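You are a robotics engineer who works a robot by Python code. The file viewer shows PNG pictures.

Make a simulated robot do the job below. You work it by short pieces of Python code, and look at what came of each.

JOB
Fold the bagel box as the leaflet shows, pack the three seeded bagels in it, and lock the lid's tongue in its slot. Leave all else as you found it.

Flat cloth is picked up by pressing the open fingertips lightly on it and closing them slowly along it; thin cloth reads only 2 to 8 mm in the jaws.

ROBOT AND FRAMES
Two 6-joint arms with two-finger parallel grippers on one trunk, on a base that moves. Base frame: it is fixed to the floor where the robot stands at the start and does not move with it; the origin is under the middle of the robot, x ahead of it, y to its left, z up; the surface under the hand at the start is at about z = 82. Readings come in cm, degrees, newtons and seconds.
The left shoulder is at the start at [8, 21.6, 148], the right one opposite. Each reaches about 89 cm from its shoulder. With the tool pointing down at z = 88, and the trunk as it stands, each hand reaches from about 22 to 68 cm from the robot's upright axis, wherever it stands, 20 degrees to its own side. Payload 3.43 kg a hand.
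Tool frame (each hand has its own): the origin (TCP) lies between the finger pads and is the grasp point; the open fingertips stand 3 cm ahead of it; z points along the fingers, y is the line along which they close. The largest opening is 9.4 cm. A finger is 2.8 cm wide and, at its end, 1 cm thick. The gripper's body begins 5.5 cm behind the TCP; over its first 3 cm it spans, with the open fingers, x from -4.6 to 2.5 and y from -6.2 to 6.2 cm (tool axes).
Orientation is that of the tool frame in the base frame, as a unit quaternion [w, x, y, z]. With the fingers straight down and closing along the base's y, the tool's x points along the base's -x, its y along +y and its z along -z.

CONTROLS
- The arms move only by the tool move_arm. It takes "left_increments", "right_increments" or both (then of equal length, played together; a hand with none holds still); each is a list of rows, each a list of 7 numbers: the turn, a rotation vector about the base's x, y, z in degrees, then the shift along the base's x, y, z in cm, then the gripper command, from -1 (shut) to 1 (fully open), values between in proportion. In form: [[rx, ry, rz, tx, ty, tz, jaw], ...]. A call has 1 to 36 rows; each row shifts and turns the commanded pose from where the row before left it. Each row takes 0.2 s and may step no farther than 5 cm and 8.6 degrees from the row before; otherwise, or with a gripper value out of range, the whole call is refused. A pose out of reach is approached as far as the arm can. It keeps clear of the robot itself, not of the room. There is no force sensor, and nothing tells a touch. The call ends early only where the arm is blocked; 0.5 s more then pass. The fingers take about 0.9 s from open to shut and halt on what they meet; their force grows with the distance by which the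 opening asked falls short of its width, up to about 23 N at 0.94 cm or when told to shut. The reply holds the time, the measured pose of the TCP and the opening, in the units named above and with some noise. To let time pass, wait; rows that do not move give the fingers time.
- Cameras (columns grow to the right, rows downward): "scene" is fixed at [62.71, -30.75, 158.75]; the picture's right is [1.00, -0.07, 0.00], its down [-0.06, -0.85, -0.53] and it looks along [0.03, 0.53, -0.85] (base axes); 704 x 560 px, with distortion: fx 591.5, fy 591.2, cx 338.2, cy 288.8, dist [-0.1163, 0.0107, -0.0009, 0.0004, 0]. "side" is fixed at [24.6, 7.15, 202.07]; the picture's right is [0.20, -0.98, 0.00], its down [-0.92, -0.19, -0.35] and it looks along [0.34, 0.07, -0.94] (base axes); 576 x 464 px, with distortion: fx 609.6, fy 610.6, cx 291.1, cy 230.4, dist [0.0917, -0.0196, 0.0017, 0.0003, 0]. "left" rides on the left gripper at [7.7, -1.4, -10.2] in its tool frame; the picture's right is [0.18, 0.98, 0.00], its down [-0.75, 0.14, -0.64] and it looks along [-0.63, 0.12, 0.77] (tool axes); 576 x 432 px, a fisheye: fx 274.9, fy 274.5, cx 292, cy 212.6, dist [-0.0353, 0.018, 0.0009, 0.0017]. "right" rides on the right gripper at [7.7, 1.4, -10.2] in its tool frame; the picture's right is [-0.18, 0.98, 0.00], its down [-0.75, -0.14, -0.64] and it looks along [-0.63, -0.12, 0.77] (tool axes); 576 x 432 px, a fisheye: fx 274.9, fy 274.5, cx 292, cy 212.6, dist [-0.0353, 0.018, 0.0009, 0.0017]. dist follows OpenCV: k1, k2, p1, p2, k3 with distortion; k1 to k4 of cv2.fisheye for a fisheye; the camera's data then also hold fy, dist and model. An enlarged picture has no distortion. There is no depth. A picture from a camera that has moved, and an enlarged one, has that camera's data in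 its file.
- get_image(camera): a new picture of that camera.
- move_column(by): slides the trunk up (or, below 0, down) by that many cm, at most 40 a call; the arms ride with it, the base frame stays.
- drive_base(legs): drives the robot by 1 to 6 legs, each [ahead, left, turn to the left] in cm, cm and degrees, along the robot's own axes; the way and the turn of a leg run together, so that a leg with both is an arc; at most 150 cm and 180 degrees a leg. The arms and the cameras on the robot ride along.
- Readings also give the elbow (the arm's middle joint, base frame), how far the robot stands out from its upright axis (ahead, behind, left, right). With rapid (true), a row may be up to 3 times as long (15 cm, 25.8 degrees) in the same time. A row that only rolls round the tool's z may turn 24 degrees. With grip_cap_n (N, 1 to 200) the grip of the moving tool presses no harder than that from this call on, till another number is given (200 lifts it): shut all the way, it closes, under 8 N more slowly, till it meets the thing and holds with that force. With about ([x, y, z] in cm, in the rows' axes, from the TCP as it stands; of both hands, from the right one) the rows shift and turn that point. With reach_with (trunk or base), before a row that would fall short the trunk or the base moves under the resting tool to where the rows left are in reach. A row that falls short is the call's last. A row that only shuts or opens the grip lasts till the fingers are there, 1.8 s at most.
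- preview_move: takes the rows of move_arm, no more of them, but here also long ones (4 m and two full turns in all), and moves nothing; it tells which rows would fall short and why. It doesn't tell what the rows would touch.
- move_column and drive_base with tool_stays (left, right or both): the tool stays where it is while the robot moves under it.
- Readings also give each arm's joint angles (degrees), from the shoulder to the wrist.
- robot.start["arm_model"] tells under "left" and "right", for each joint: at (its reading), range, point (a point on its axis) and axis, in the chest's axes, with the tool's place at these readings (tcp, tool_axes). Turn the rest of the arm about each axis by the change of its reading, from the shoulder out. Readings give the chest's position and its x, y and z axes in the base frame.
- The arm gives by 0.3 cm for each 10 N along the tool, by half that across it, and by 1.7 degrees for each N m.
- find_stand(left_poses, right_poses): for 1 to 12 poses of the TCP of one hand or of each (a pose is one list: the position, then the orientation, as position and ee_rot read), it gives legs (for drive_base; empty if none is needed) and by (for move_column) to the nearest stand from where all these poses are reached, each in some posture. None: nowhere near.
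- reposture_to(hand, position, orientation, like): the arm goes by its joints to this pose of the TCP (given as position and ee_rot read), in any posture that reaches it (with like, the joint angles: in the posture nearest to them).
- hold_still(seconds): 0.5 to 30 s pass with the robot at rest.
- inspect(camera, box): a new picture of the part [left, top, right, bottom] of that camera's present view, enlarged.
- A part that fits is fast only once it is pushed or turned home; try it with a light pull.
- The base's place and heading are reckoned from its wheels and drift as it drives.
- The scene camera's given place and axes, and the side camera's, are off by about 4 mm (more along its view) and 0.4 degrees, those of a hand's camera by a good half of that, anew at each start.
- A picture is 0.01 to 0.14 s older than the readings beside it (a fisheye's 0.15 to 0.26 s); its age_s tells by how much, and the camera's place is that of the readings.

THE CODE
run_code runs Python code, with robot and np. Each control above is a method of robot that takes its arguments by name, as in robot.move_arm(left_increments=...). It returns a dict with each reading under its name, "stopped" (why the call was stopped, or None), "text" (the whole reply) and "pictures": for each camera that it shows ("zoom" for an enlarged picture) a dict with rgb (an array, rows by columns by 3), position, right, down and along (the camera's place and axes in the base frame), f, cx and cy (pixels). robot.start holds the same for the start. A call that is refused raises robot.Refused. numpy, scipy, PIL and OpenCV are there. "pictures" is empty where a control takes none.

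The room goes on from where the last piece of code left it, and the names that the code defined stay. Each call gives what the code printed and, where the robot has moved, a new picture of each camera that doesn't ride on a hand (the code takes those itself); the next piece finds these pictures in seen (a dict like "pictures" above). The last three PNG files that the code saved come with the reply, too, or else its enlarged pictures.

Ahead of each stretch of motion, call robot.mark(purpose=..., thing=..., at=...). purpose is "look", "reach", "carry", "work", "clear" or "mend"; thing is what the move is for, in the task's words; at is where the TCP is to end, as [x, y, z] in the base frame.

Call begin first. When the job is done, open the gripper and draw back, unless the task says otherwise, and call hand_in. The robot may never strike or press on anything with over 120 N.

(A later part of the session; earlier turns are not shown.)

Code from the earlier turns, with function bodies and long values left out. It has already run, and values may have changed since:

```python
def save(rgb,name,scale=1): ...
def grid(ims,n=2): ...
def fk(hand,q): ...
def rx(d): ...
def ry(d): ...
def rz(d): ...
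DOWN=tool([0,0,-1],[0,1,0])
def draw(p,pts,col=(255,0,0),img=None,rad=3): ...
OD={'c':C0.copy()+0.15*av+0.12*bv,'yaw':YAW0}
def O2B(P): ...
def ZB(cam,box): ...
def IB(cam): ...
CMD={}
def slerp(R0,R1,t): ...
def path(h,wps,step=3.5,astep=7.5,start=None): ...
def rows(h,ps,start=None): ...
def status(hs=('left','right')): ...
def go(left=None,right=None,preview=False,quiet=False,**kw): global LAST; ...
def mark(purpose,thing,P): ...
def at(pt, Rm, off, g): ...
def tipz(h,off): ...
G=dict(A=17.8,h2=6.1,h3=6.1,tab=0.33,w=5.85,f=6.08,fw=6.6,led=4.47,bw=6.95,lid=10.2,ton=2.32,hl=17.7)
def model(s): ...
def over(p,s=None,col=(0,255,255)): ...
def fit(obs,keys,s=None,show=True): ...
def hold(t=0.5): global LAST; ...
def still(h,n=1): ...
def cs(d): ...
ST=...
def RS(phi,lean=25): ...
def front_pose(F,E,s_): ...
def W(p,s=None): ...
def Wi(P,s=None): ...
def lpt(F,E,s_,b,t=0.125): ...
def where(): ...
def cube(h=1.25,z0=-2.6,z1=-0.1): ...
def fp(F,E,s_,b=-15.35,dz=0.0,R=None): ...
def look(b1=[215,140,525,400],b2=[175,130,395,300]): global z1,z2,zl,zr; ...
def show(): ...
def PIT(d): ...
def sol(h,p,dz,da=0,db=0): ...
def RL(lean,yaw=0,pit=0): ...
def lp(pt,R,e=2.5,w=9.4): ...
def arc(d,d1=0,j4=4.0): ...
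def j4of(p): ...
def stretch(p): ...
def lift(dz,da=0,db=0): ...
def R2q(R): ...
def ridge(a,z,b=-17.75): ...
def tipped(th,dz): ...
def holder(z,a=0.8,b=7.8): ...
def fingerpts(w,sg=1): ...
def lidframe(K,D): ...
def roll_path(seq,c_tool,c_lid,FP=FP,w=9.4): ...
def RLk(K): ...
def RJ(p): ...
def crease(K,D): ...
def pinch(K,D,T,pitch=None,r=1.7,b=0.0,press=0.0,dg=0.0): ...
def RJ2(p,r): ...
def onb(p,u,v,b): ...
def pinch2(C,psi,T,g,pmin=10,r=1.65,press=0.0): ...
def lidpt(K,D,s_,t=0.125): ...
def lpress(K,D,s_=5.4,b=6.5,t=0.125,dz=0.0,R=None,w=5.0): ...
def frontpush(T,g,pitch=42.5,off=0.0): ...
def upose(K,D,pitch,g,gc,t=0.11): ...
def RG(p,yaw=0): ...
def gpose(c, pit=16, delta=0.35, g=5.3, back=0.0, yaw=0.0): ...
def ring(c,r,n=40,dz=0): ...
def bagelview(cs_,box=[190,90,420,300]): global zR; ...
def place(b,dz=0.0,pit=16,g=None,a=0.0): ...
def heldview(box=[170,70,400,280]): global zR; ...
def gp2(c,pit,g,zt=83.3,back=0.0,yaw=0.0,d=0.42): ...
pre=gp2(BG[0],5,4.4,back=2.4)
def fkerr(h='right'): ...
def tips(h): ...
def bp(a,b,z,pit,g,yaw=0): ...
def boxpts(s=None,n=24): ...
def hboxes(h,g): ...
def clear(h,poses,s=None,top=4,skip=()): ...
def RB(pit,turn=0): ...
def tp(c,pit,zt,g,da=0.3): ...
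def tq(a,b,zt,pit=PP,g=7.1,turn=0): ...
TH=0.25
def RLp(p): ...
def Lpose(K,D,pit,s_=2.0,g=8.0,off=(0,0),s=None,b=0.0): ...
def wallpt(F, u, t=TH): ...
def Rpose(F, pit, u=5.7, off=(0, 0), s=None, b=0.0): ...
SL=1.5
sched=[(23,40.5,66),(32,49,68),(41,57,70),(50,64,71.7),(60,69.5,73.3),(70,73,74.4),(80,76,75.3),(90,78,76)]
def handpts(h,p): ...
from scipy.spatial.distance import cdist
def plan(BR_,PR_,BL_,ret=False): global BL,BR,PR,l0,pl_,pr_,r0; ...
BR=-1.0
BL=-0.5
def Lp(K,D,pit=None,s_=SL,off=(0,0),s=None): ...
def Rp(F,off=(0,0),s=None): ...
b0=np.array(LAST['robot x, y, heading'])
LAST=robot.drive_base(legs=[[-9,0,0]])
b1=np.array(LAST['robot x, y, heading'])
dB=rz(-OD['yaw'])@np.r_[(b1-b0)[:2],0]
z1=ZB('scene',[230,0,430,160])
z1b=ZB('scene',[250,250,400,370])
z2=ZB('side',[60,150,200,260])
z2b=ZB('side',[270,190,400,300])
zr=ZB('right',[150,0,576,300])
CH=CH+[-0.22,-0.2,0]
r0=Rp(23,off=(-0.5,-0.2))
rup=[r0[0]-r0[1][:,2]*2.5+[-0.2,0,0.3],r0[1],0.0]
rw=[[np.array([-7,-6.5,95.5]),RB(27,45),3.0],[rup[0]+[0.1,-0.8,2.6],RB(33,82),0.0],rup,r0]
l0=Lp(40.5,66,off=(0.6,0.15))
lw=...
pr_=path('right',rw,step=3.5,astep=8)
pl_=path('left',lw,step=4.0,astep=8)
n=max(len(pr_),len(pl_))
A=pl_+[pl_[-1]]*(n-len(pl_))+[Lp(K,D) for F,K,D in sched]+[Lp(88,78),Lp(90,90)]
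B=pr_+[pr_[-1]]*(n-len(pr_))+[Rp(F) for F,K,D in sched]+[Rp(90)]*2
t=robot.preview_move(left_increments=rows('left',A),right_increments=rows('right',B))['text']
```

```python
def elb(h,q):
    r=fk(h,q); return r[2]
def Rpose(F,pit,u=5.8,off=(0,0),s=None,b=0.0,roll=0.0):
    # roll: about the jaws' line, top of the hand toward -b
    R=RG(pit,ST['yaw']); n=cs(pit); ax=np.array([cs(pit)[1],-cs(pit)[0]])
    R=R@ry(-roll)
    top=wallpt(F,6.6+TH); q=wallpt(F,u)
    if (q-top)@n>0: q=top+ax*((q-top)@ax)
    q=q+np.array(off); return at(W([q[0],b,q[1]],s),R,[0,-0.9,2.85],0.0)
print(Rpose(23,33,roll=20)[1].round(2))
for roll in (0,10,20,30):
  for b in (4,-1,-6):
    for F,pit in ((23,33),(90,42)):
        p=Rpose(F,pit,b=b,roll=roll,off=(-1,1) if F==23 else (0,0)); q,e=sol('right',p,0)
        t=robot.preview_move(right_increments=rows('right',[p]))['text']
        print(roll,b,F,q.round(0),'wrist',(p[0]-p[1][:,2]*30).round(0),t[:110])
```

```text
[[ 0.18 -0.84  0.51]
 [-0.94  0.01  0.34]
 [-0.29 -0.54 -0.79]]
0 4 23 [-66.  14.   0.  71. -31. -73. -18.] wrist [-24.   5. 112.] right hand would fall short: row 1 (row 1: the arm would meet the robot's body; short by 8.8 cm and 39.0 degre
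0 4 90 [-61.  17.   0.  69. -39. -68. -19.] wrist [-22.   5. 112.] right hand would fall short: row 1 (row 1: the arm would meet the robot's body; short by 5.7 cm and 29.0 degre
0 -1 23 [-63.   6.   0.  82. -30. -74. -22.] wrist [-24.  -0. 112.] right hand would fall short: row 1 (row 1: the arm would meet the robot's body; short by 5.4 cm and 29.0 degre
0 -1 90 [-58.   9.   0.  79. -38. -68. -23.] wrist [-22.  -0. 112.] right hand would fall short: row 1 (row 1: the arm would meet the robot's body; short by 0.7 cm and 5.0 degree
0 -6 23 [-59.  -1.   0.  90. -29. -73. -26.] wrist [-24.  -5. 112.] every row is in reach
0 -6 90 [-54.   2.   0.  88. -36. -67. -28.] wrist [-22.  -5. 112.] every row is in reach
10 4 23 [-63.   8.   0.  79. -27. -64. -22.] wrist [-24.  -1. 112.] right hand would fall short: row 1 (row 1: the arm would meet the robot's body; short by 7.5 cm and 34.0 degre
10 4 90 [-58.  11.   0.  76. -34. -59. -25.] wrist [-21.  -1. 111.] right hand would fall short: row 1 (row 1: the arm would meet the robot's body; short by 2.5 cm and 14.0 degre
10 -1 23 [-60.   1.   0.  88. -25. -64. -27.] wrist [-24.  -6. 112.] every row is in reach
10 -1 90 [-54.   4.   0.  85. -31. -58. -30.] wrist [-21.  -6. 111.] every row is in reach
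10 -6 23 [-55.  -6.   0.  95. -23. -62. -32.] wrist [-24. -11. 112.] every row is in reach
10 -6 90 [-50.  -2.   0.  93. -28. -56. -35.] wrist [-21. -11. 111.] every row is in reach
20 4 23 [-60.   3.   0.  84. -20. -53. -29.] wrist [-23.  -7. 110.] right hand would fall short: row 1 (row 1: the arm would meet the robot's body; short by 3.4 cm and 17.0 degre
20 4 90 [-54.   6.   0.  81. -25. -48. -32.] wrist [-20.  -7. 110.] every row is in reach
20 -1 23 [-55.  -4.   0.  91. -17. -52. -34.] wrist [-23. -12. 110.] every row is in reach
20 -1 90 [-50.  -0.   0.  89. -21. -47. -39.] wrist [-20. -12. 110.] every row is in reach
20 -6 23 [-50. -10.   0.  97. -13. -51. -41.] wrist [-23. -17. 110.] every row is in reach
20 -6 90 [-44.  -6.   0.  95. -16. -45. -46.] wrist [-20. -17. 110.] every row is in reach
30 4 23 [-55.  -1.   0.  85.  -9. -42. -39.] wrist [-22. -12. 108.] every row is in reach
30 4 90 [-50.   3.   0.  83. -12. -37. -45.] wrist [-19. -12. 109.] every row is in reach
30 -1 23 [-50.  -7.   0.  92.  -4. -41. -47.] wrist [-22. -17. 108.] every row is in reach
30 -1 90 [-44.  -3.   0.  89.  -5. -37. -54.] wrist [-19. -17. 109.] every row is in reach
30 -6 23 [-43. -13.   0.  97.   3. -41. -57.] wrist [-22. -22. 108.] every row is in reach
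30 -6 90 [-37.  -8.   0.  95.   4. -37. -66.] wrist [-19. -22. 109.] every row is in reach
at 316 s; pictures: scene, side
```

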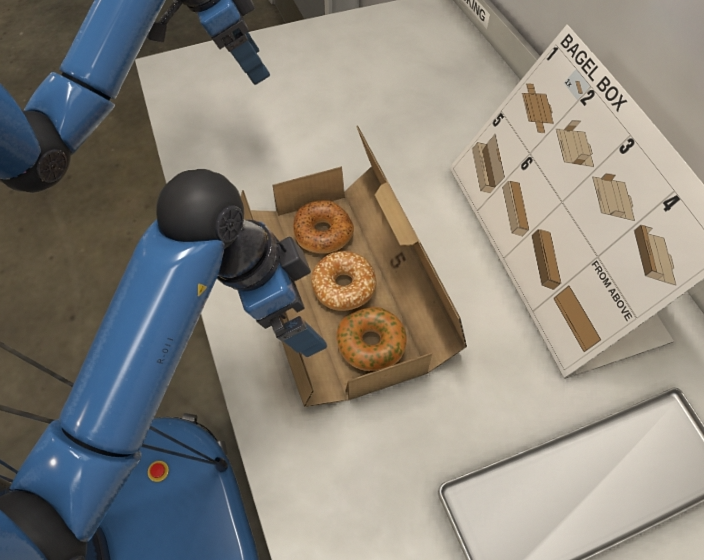

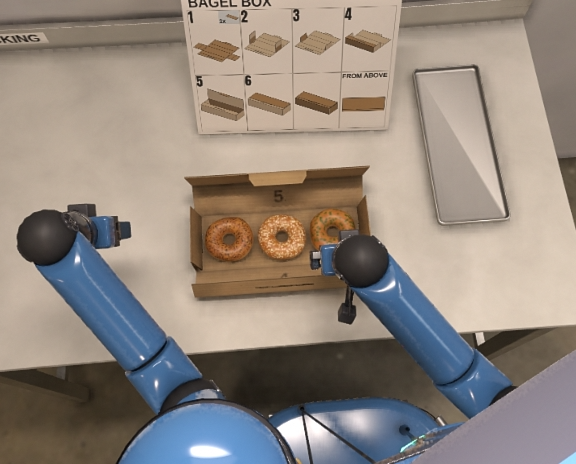

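```python
RROLL=18; BR=-1.5; BL=0.0
def Rpose(F,pit,u=5.8,off=(0,0),s=None,b=0.0,roll=RROLL):
    R=RG(pit,ST['yaw'])@ry(-roll); n=cs(pit); ax=np.array([cs(pit)[1],-cs(pit)[0]])
    top=wallpt(F,6.6+TH); q=wallpt(F,u)
    if (q-top)@n>0: q=top+ax*((q-top)@ax)
    q=q+np.array(off); return at(W([q[0],b,q[1]],s),R,[1.3,-0.9,2.85],0.0)
def Rp(F,off=(0,0),s=None): return Rpose(F,33+9*(F-23)/67,u=5.75,off=off,b=BR,s=s)
r0=Rp(23,off=(-0.5,-0.2)); rup=[r0[0]-r0[1][:,2]*2.5+[-0.2,0,0.3],r0[1],0.0]
rw=[[np.array([-6.8,-7,95.5]),slerp(CMD['right'][1],r0[1],0.5),3.0],[rup[0]+[0.1,-1.0,2.6],slerp(CMD['right'][1],r0[1],0.91),0.0],rup,r0]
l0=Lp(40.5,66,off=(0.6,0.15))
lw=[[np.array([14,17,103]),RLp(13),8.0],[np.array([20.0,6,101]),RLp(7),8.0],[np.array([21.0,BL+1,96.5]),RLp(4),8.0],[l0[0]+[0.3,0,2.2],l0[1],8.0],l0]
pr_=path('right',rw,step=3.5,astep=8); pl_=path('left',lw,step=4.0,astep=8)
print(len(pr_),len(pl_)); clear('right',pr_); clear('left',pl_); print(handpts('right',r0)[:,2].min(), cdist(handpts('left',Lp(90,90)),handpts('right',Rp(90))).min())
n=max(len(pr_),len(pl_)); A=pl_+[pl_[-1]]*(n-len(pl_))+[Lp(K,D) for F,K,D in sched]+[Lp(88,78),Lp(90,90),Lp(91,90,s_=4)]; B=pr_+[pr_[-1]]*(n-len(pr_))+[Rp(F) for F,K,D in sched]+[Rp(90)]*2+[Rp(93)]
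t=robot.preview_move(left_increments=rows('left',A),right_increments=rows('right',B))['text']; print(t)
if t.startswith('every'):
    mark('reach','bagel box lid and front wall',l0[0])
    go(left=pl_,right=pr_); hold(0.5); look()
```

```text
14 13
[((0.76, 13), ('tip-1', 'front')), ((0.76, 13), ('tip-1', 'ledge')), ((1.52, 13), ('fin-1', 'ledge')), ((1.7, 13), ('fin-1', 'front'))]
[((0.75, 12), ('tip-1', 'lid')), ((0.75, 12), ('tip1', 'lid')), ((1.43, 12), ('fin-1', 'lid')), ((1.43, 12), ('fin1', 'lid'))]
82.55118968513662 4.848330357145899
every row is in reach
left at [20.13  0.02 91.28] err [-0.01 -0.12 -0.03] rot err [ 0.15 -0.14 -0.15] gap 8.03 q [-8.4, 39.1, 0.0, 45.5, -0.6, -81.6, 7.3]
right at [-7.6  -0.84 85.63] err [ 0.02 -0.09 -0.22] rot err [ 0.15 -0.49  0.31] gap 0.01 q [-56.0, -2.3, 0.0, 88.4, -19.6, -53.1, -31.3]
at 320 s; pictures: scene, side, a1.png, a2.png, a3.png
```

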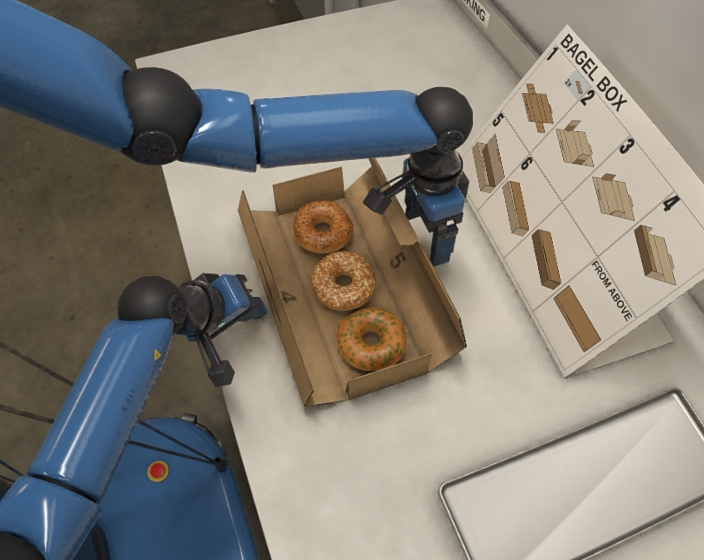

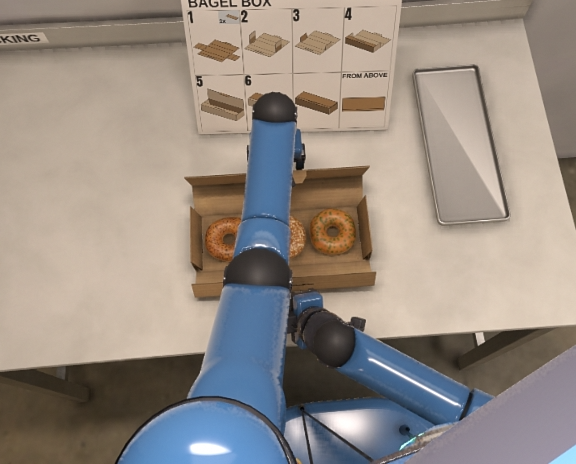

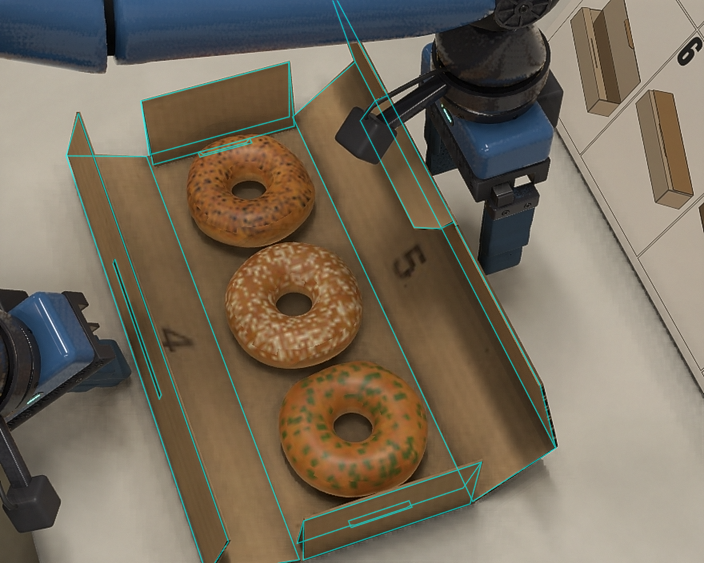

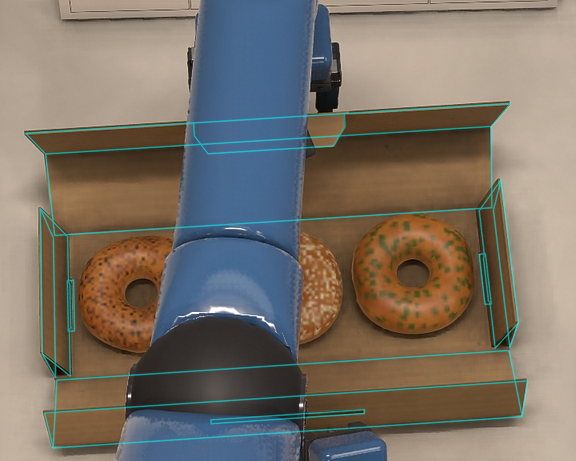

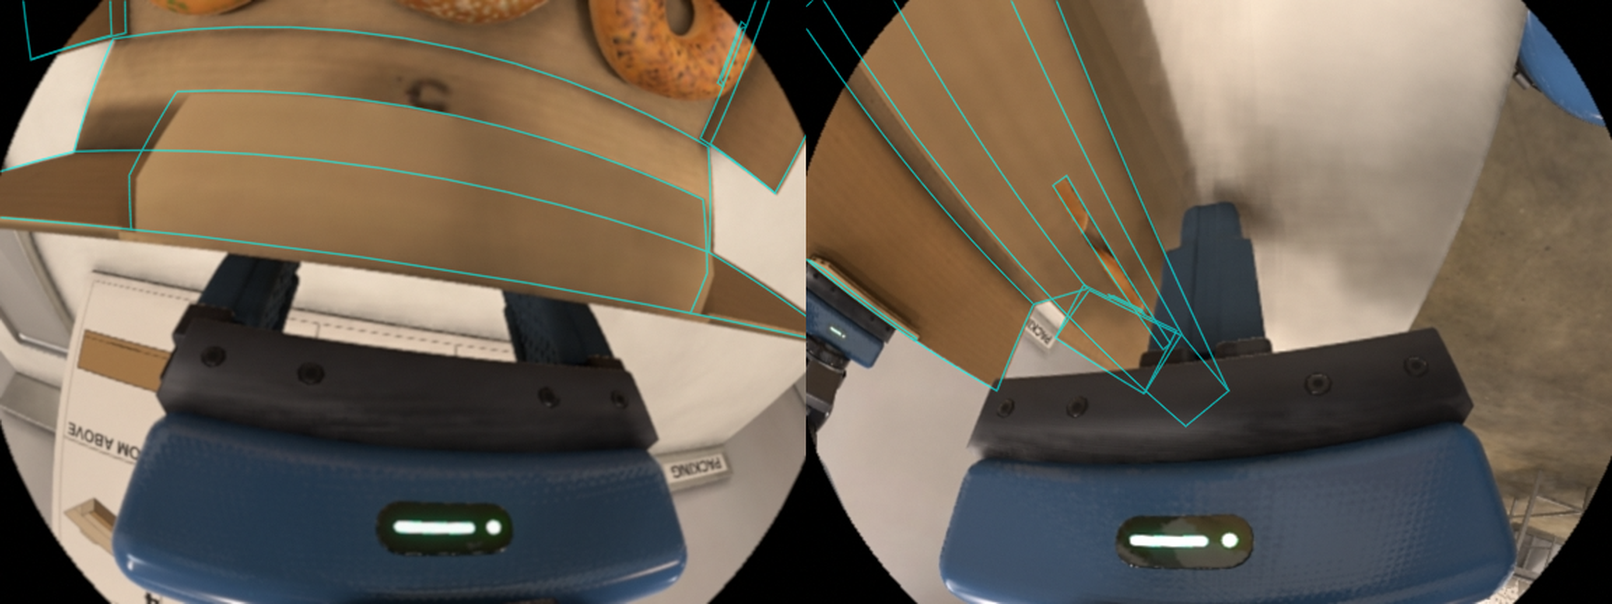

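```python
SC=np.array(sched,float)
def KD(F): return np.interp(F,SC[:,0],SC[:,1]),np.interp(F,SC[:,0],SC[:,2])
Fs=np.linspace(23,62,9)
A=[Lp(*KD(F)) for F in Fs]; B=[Rp(F,off=(0,0.1)) for F in Fs]
mark('work','bagel box front and back walls',B[-1][0])
go(left=A,right=B); hold(0.5)
ST.update(F=62,K=KD(62)[0],D=KD(62)[1]); look()
```

```text
left at [15.89 -0.06 92.71] err [ 0.1  -0.24 -0.01] rot err [ 0.02 -0.24  0.09] gap 8.04 q [-9.1, 29.0, 0.0, 65.9, -0.5, -91.7, 8.0]
right at [-4.38 -0.71 89.06] err [-0.06  0.06 -0.14] rot err [ 0.3  -0.04  0.43] gap 0.01 q [-53.1, -1.1, 0.0, 91.4, -21.4, -53.4, -35.2]
at 323 s; pictures: scene, side, a1.png, a2.png, a3.png
```

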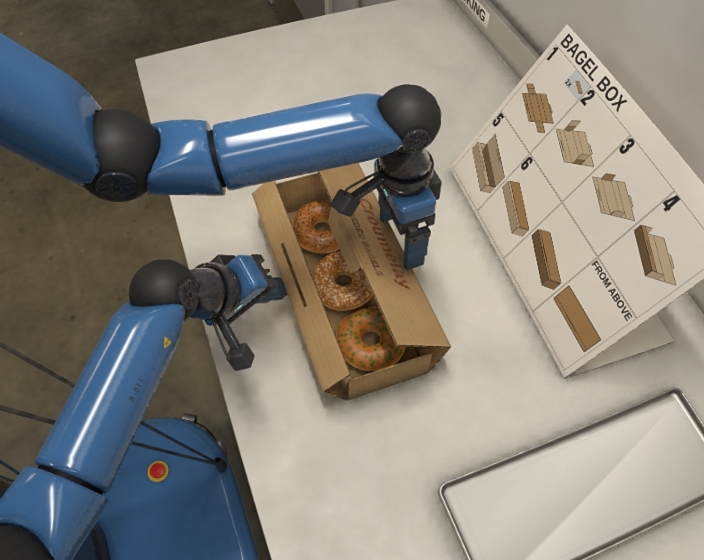

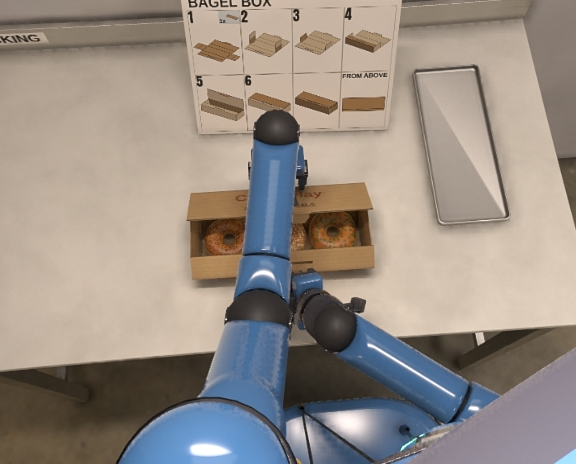

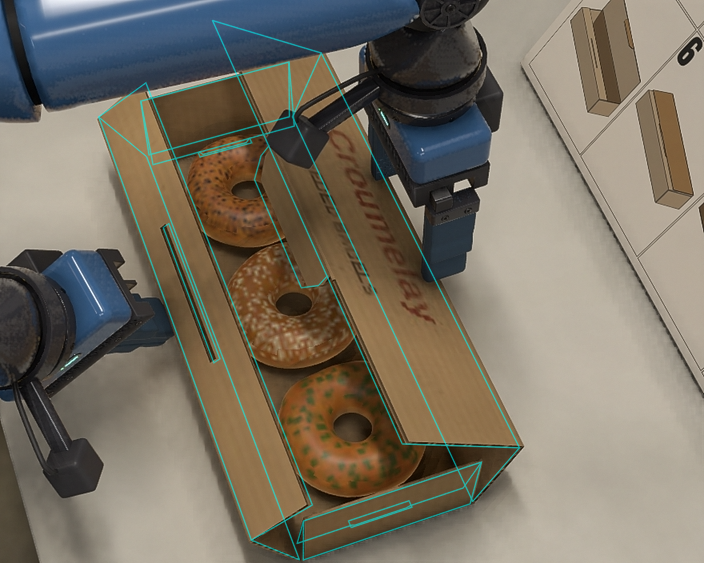

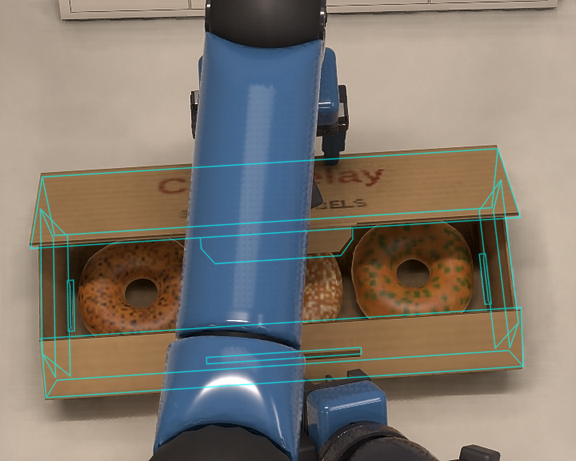

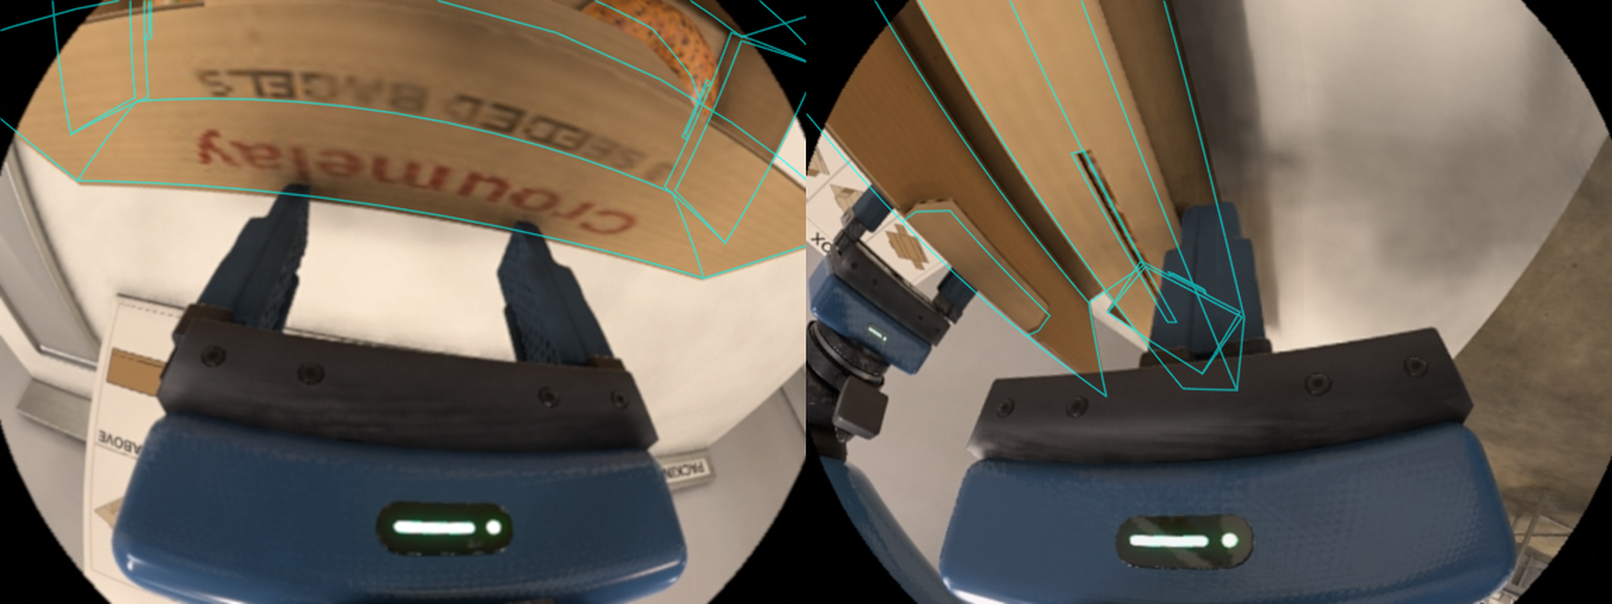

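```python
Fs=np.linspace(62,91,8)[1:]
KDs=[(np.interp(F,[62,91],[70.2,80]),np.interp(F,[62,91],[73.5,76.3])) for F in Fs]
A=[Lp(K,D) for K,D in KDs]; B=[Rp(F,off=(0,0.1)) for F in Fs]
mark('work','bagel box front and back walls',B[-1][0])
go(left=A,right=B); hold(0.5)
ST.update(F=90,K=80,D=76.3); look(b1=[230,150,480,410])
zR=ZB('right',[90,30,310,250]); save(over(zR),'a3.png',1.8)
```

```text
left at [14.61  0.22 92.82] err [0.15 0.03 0.06] rot err [ 0.13 -0.26 -0.02] gap 8.02 q [-9.2, 26.7, 0.0, 69.5, -0.5, -93.1, 8.0]
right at [-1.82 -0.65 89.63] err [-0.15  0.15 -0.18] rot err [0.06 0.1  0.2 ] gap 0.01 q [-51.2, 0.7, 0.0, 89.0, -23.9, -50.3, -36.0]
at 325 s; pictures: scene, side, a1.png, a2.png, a3.png
```

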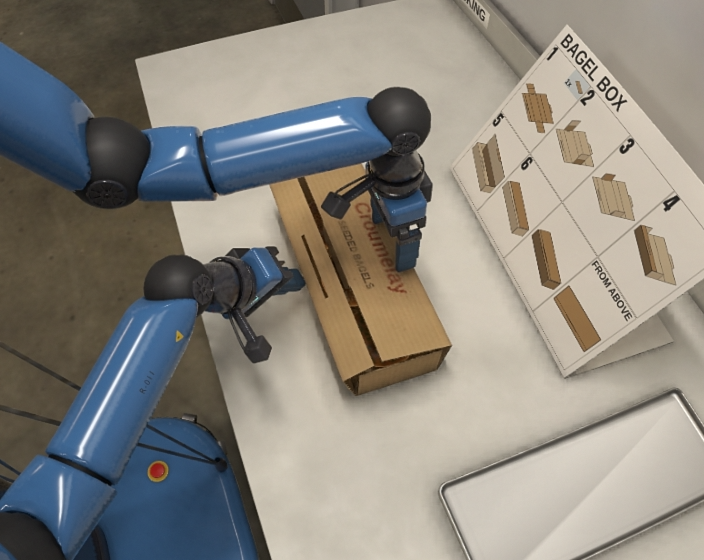

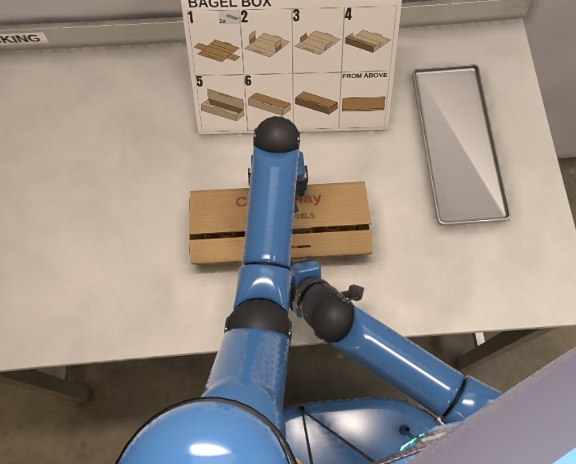

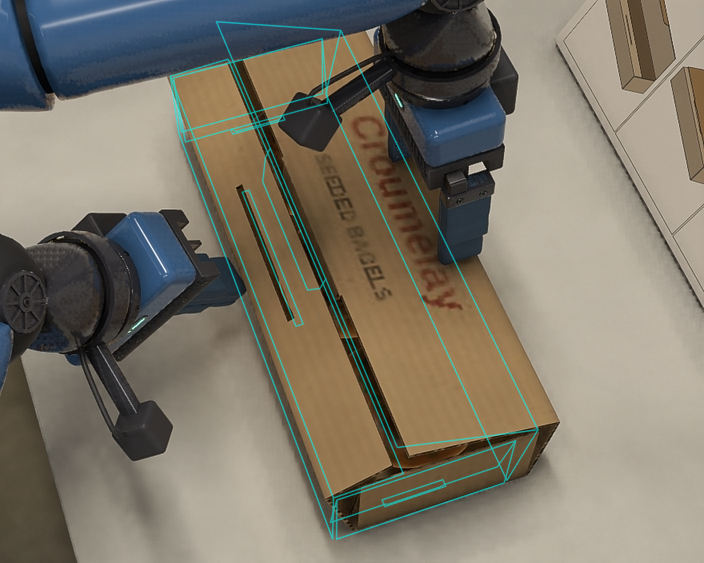

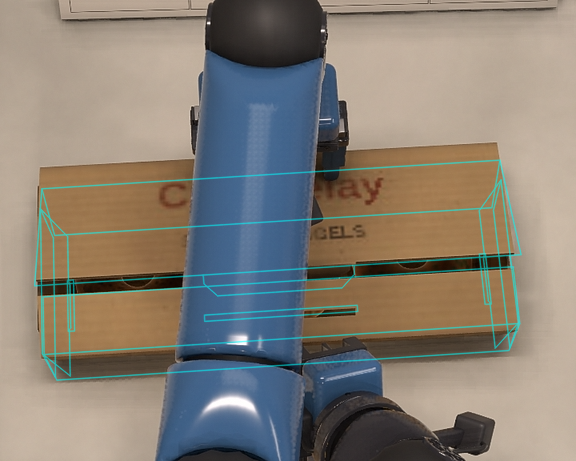

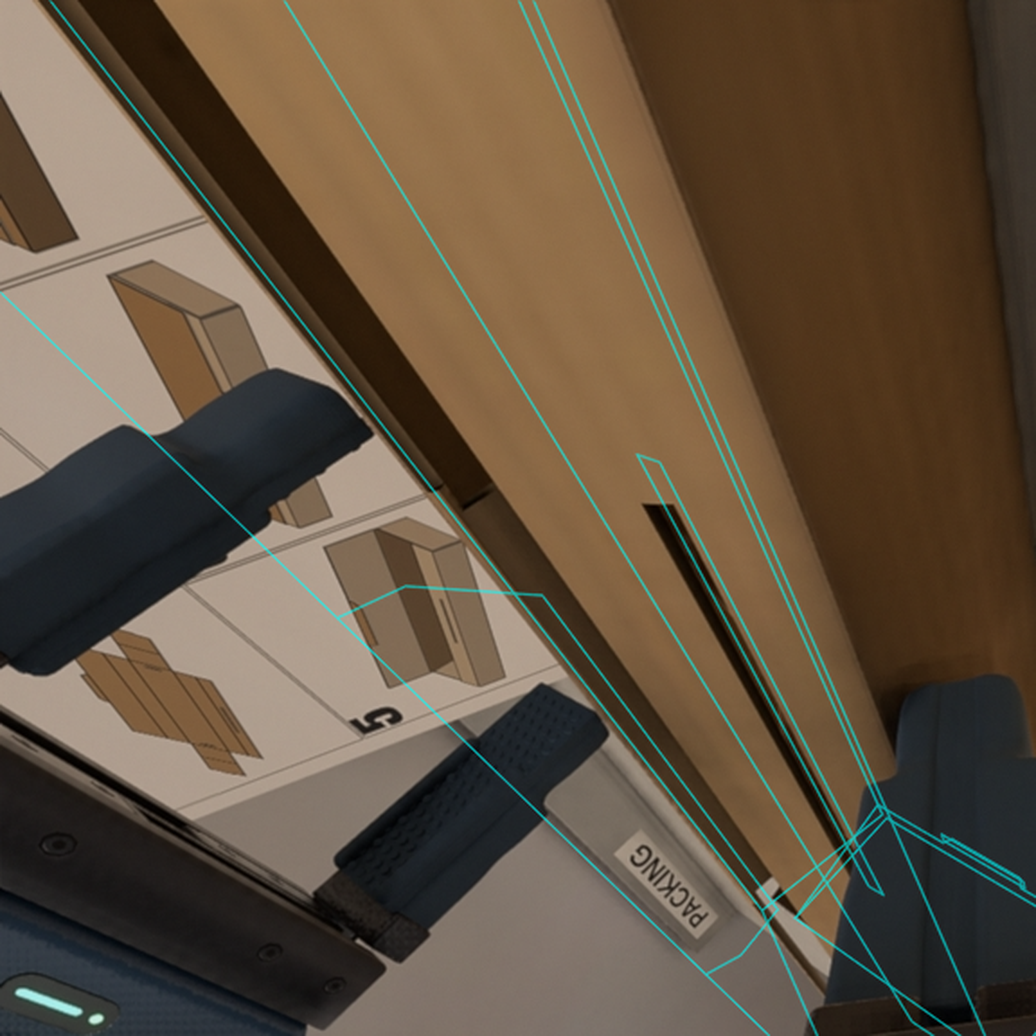

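```python
z1=ZB('scene',[335,325,465,405]); z2=ZB('side',[330,170,390,270]); z2l=ZB('side',[170,175,230,275])
save(z1['rgb'],'a1.png',1.5); save(grid([z2l['rgb'],z2['rgb']]),'a2.png',1.5); zl=IB('left'); save(over(zl),'a3.png',1.6)
```

```text
at 325 s; pictures: a1.png, a2.png, a3.png
```

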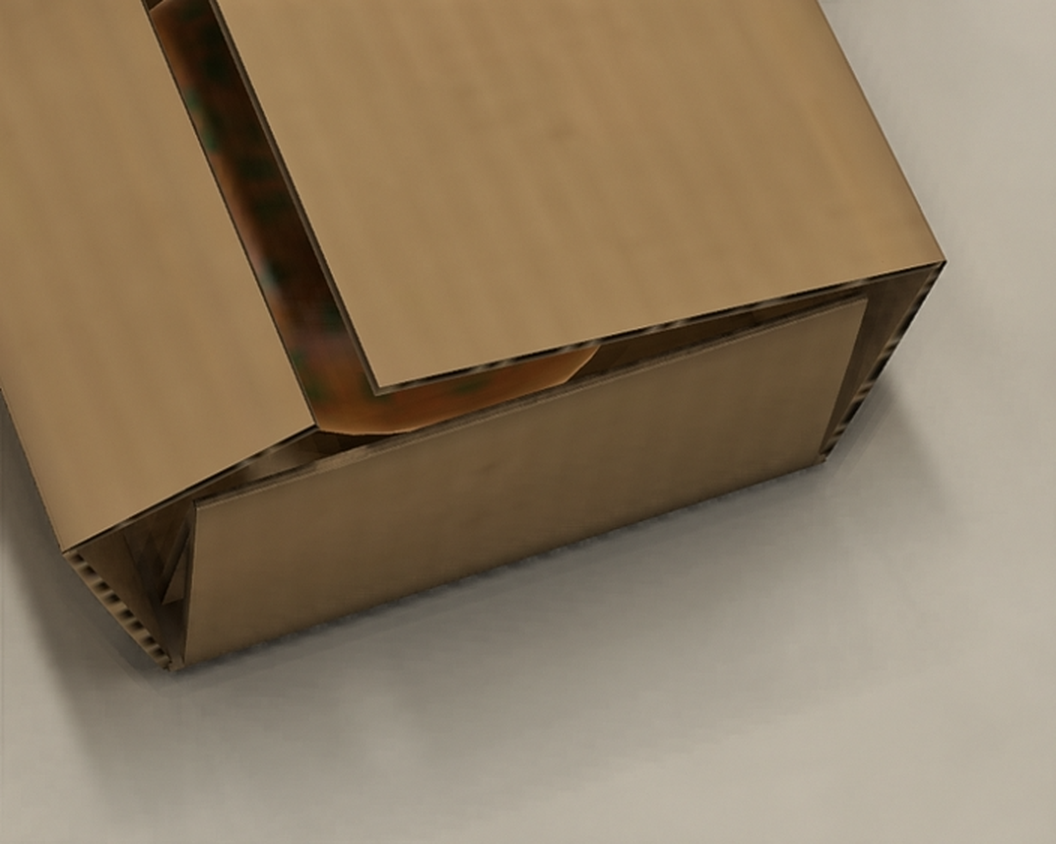

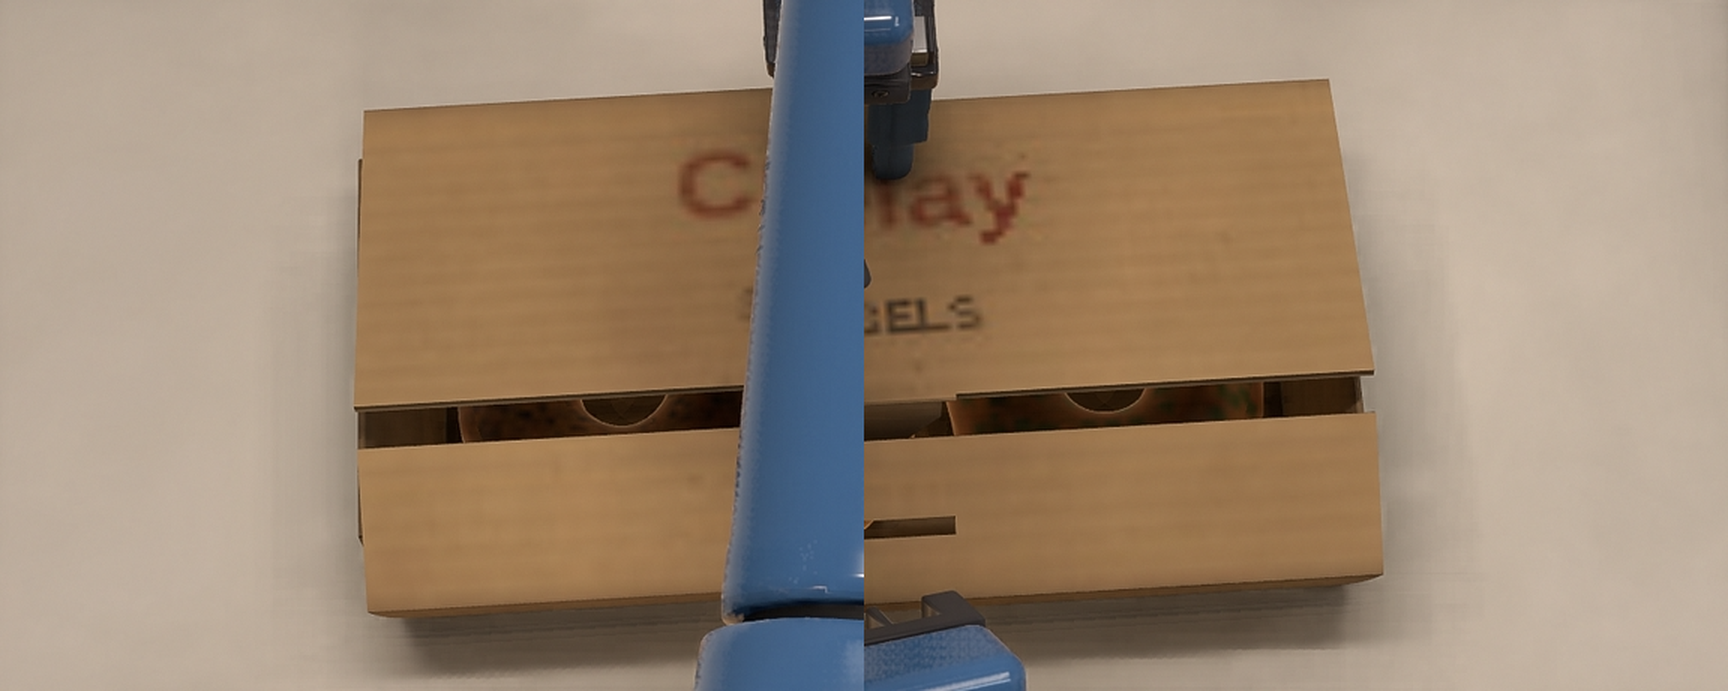

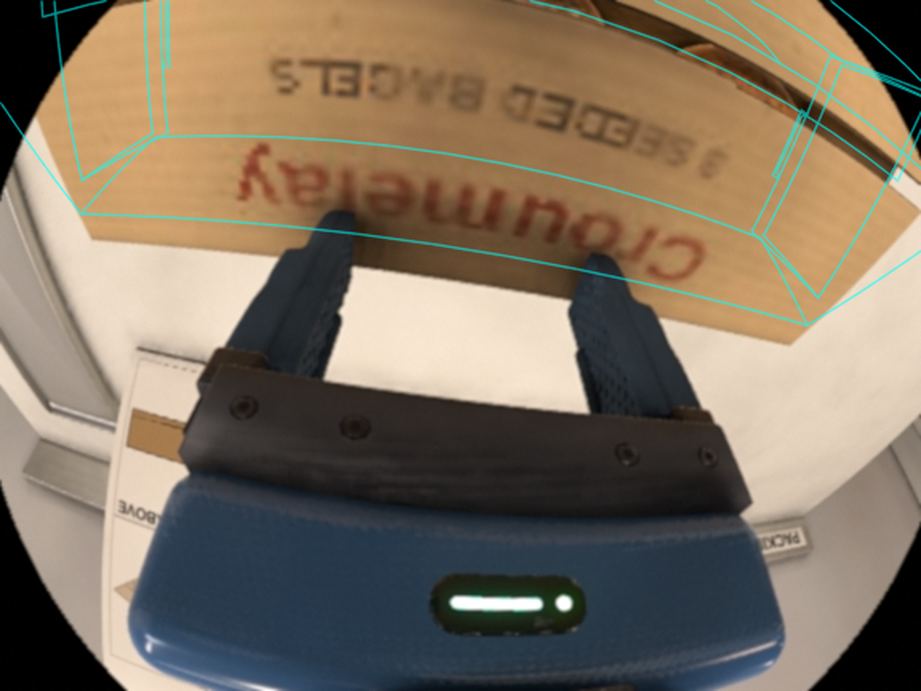

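```python
obs=[('K1r',z1,941/1.5,266/1.5),('K2r',z1,379/1.5,396/1.5),('F2r',z1,318/1.5,430/1.5),('F1r',z1,70/1.5,551/1.5),('F0r',z1,175/1.5,660/1.5),('K0r',z1,824/1.5,458/1.5),
 ('K1l',z2l,365/1.5,114/1.5),('K2l',z2l,355/1.5,411/1.5),('F2l',z2l,358/1.5,452/1.5),('F1l',z2l,368/1.5,610/1.5),
 ('K1r',z2,(1329-864)/1.5,83/1.5),('K2r',z2,(1374-864)/1.5,375/1.5),('F2r',z2,(1377-864)/1.5,414/1.5),('F1r',z2,(1383-864)/1.5,572/1.5)]
ST=fit(obs,['a','b','yaw','F','E','K','D'])
M=model(ST)
for k in ('K1','K2','T2','F1','F2','S0','S1'): print(k,Wi((M[k+'l']+M[k+'r'])/2).round(2))
print('left corner',Wi(tipz('left',[1.3,0,2.92])),'right corner',Wi(tipz('right',[1.3,-0.9,2.85])))
P_=Wi(tipz('left',[1.3,0,2.92]))[[0,2]]-Wi((M['K1l']+M['K1r'])/2)[[0,2]]; print('s',P_@cs(ST['K']+ST['D']),'t',P_@cs(ST['K']+ST['D']-90))
save(over(z1),'a1.png',1.2); save(over(zR),'a2.png',1.5); save(over(zl),'a3.png',1.5)
```

```text
{'a': 9.0, 'b': 0.31, 'yaw': -0.97, 'F': 73.24, 'E': 83.97, 'K': 81.0, 'D': 87.13} res [0.09 0.17 0.05 0.04 0.09 0.14 0.07 0.06 0.09 0.09 0.08 0.05 0.05 0.03]
K1 [7.14 0.   6.72]
K2 [-2.98  0.    8.85]
T2 [-3.43 -0.    6.57]
F1 [-7.98 -0.    6.32]
F2 [-3.86 -0.    8.05]
S0 [-6.37  0.    7.  ]
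S1 [-5.92 -0.    7.19]
left corner [4.48 0.   7.58] right corner [-8.07 -1.47  5.69]
s 2.7809711347080888 t 0.29889596130806206
at 325 s; pictures: a1.png, a2.png, a3.png
```

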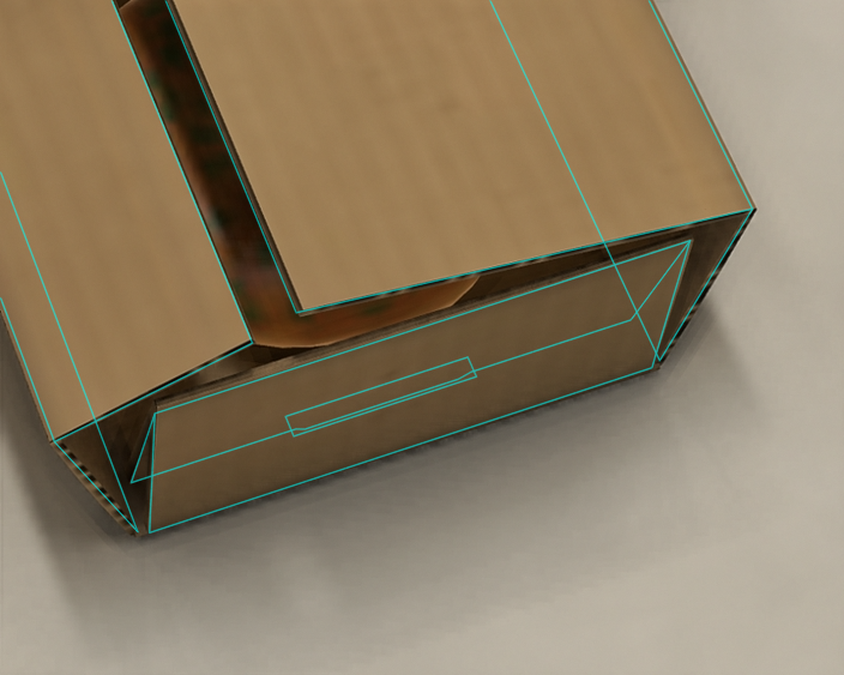

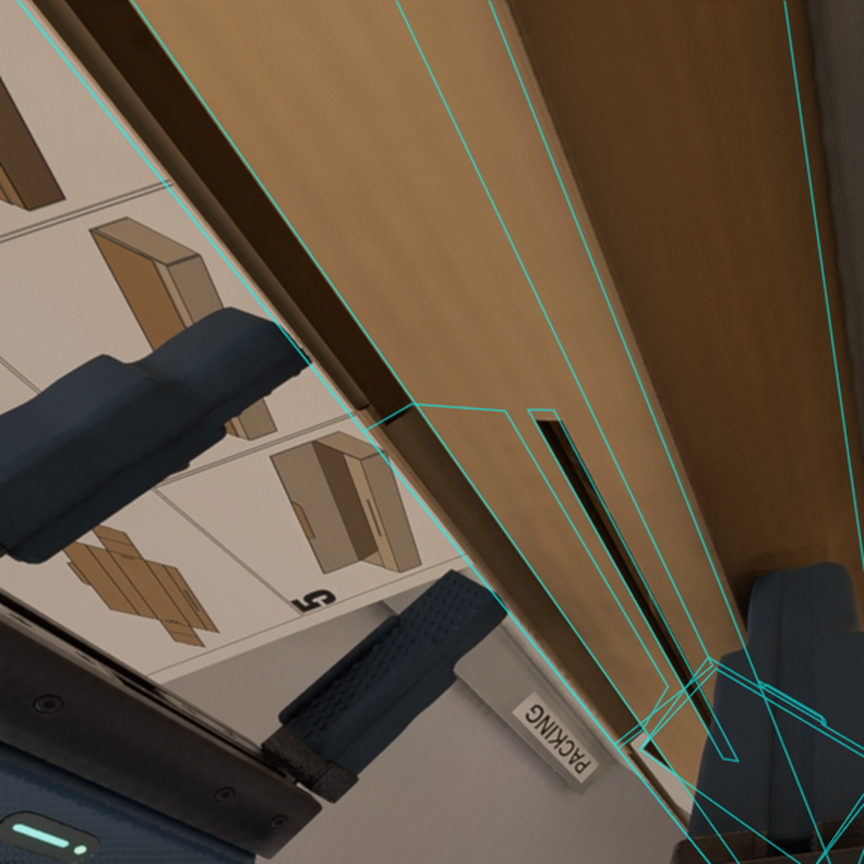

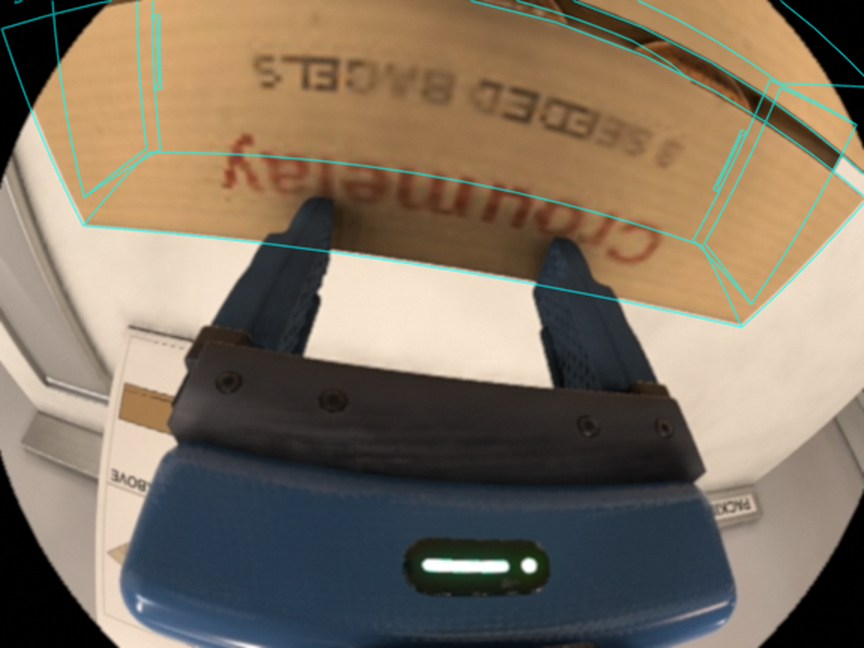

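```python
GL=8.0; BP_=-2.0
def RL2(psi,rho,p=3): return rz(ST['yaw']+psi)@rx(rho)@PIT(p)@DOWN
def finger(sg,g,n=41):
    zs=np.linspace(3,-1,n); return np.array([[x,sg*(g/2+y),z] for x in(-1.37,1.37) for y in(0.05,0.9) for z in zs])
def Lq(K,psi,rho,depth=1.2,p=3,s=None,g=GL,da=0.0,b=None):
    # the -b finger pushes the back wall; its front tip corner is depth below the crease
    s=s or ST; R=RL2(psi,rho,p); K1=np.array([6.08,0])+G['bw']*cs(K); cr=K1+TH*cs(K-90)+0.12*cs(K)
    P=at(W([cr[0],BP_ if b is None else b,cr[1]-depth],s),R,[1.37,-g/2,3.0],g)
    Rb=rz(s['yaw']); X=(P[0]+finger(-1,g)@R.T-[s['a'],s['b'],s['z']])@Rb
    # horizontal gap to the outer face (wall up to its top, then the lid's rise is ignored)
    m=X[:,2]<=cr[1]+0.06; aw=cr[0]-(cr[1]-X[m,2])/np.tan(np.radians(K))
    P[0]=P[0]-Rb@np.array([(X[m,0]-aw).min()-da,0,0]); return P
def Dof(P,K,s=None):
    # lid angle that the +b finger allows, and where it presses
    s=s or ST; X=(P[0]+finger(1,P[2])@P[1].T-[s['a'],s['b'],s['z']])@rz(s['yaw']); K1=np.array([6.08,0])+G['bw']*cs(K)
    v=X[:,[0,2]]-K1; r=np.linalg.norm(v,axis=1); an=np.degrees(np.arctan2(v[:,1],v[:,0]))%360+np.degrees(np.arcsin(np.clip(TH/r,0,1)))
    an[(v[:,0]>0.05)]=0; i=an.argmax(); return round(float(an[i]-K),1),round(float(r[i]),2),round(float(X[i,1]),1)
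for psi,rho in ((0,10),(10,14),(20,18),(30,22),(30,18),(30,14),(30,10),(30,7),(30,6)):
    P=Lq(88,psi,rho); q,e=sol('left',P,0); print(psi,rho,Dof(P,88),P[0].round(1),q.round(0),round(e,2),'hands',cdist(handpts('left',P),handpts('right',Rp(89))).min().round(1))
for K,psi,rho,p in ((40.5,0,10,3),(40.5,0,10,8),(55,0,10,6)):
    P=Lq(K,psi,rho,p=p,da=0.5); q,e=sol('left',P,0); print(K,p,P[0].round(1),q.round(0),round(e,2)); clear('left',[P],s=dict(ST,K=K,D=66,F=31))
```

```text
0 10 (-88.0, 3.1, 5.9) [16.9  1.6 91.7] [-10.  31.   0.  59. -10. -89.   9.] 0.0 hands 6.1
10 14 (64.3, 1.39, 5.7) [16.2  1.5 91.9] [-12.  33.   0.  56. -14. -91.  21.] 0.0 hands 6.2
20 18 (67.1, 2.8, 5.2) [15.7  1.3 92.1] [-13.  35.   0.  52. -17. -94.  32.] 0.0 hands 6.5
30 22 (67.0, 4.03, 4.5) [15.3  1.  92.3] [-14.  40.   0.  43. -18. -96.  43.] 0.0 hands 7.3
30 18 (74.7, 3.9, 4.6) [15.1  1.3 92.1] [-13.  36.   0.  50. -15. -96.  41.] 0.0 hands 6.9
30 14 (82.8, 3.82, 4.8) [15.   1.5 91.9] [-12.  34.   0.  55. -13. -95.  40.] 0.0 hands 6.4
30 10 (91.1, 3.79, 4.9) [14.9  1.8 91.7] [-10.  31.   0.  59. -10. -94.  39.] 0.0 hands 6.1
30 7 (100.8, 1.41, 6.3) [14.8  1.9 91.5] [ -9.  30.   0.  62.  -7. -93.  38.] 0.0 hands 5.8
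30 6 (106.5, 1.41, 6.3) [14.8  2.  91.4] [ -9.  29.   0.  62.  -7. -93.  38.] 0.0 hands 5.7
40.5 3 [22.3  1.5 89.1] [ -9.  53.   0.  12. -11. -64.  13.] 0.4
[((0.31, 0), ('cam', 'ton')), ((0.75, 0), ('tip-1', 'back')), ((0.75, 0), ('tip-1', 'lid')), ((0.84, 0), ('tip1', 'back'))]
40.5 8 [22.2  1.5 89.2] [-10.  43.   0.  32. -12. -69.  12.] 0.0
[((0.12, 0), ('cam', 'ton')), ((0.46, 0), ('upper', 'lid')), ((0.47, 0), ('upper', 'ton')), ((0.72, 0), ('body', 'lid'))]
55 6 [21.   1.5 90.3] [-10.  40.   0.  41. -11. -77.  11.] 0.0
[((0.7, 0), ('cam', 'lid')), ((0.71, 0), ('cam', 'ton')), ((0.76, 0), ('tip-1', 'back')), ((0.76, 0), ('tip-1', 'lid'))]
at 325 s; pictures: none, as the robot has not moved
```

```python
S0=dict(ST,a=7.3,b=0.26,yaw=-0.54)
ST['yaw']=-0.54; 
B=[Rp(F,off=(0,0.05),s=S0) for F in np.linspace(91,32,10)[1:]]
print(B[0][0]-CMD['right'][0])
mark('mend','bagel box front wall',B[-1][0])
go(left=still('left',len(B)),right=B); hold(0.5)
z1=ZB('scene',[280,315,480,425]); z2=ZB('side',[330,170,390,300]); z2l=ZB('side',[170,175,230,305])
save(z1['rgb'],'a1.png',1.5); save(grid([z2l['rgb'],z2['rgb']]),'a2.png',1.5); zl=IB('left'); save(zl['rgb'],'a3.png',1.6)
```

```text
[-0.65  0.01 -0.06]
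left at [14.62  0.22 92.82] err [0.16 0.03 0.06] rot err [ 0.15 -0.15 -0.02] gap 8.02 q [-9.2, 26.7, 0.0, 69.5, -0.6, -93.1, 8.0]
right at [-6.53 -0.58 86.86] err [ 0.13  0.17 -0.09] rot err [ 0.26 -0.43  0.11] gap 0.01 q [-55.0, -1.7, 0.0, 89.4, -19.7, -53.6, -32.7]
at 328 s; pictures: scene, side, a1.png, a2.png, a3.png
```

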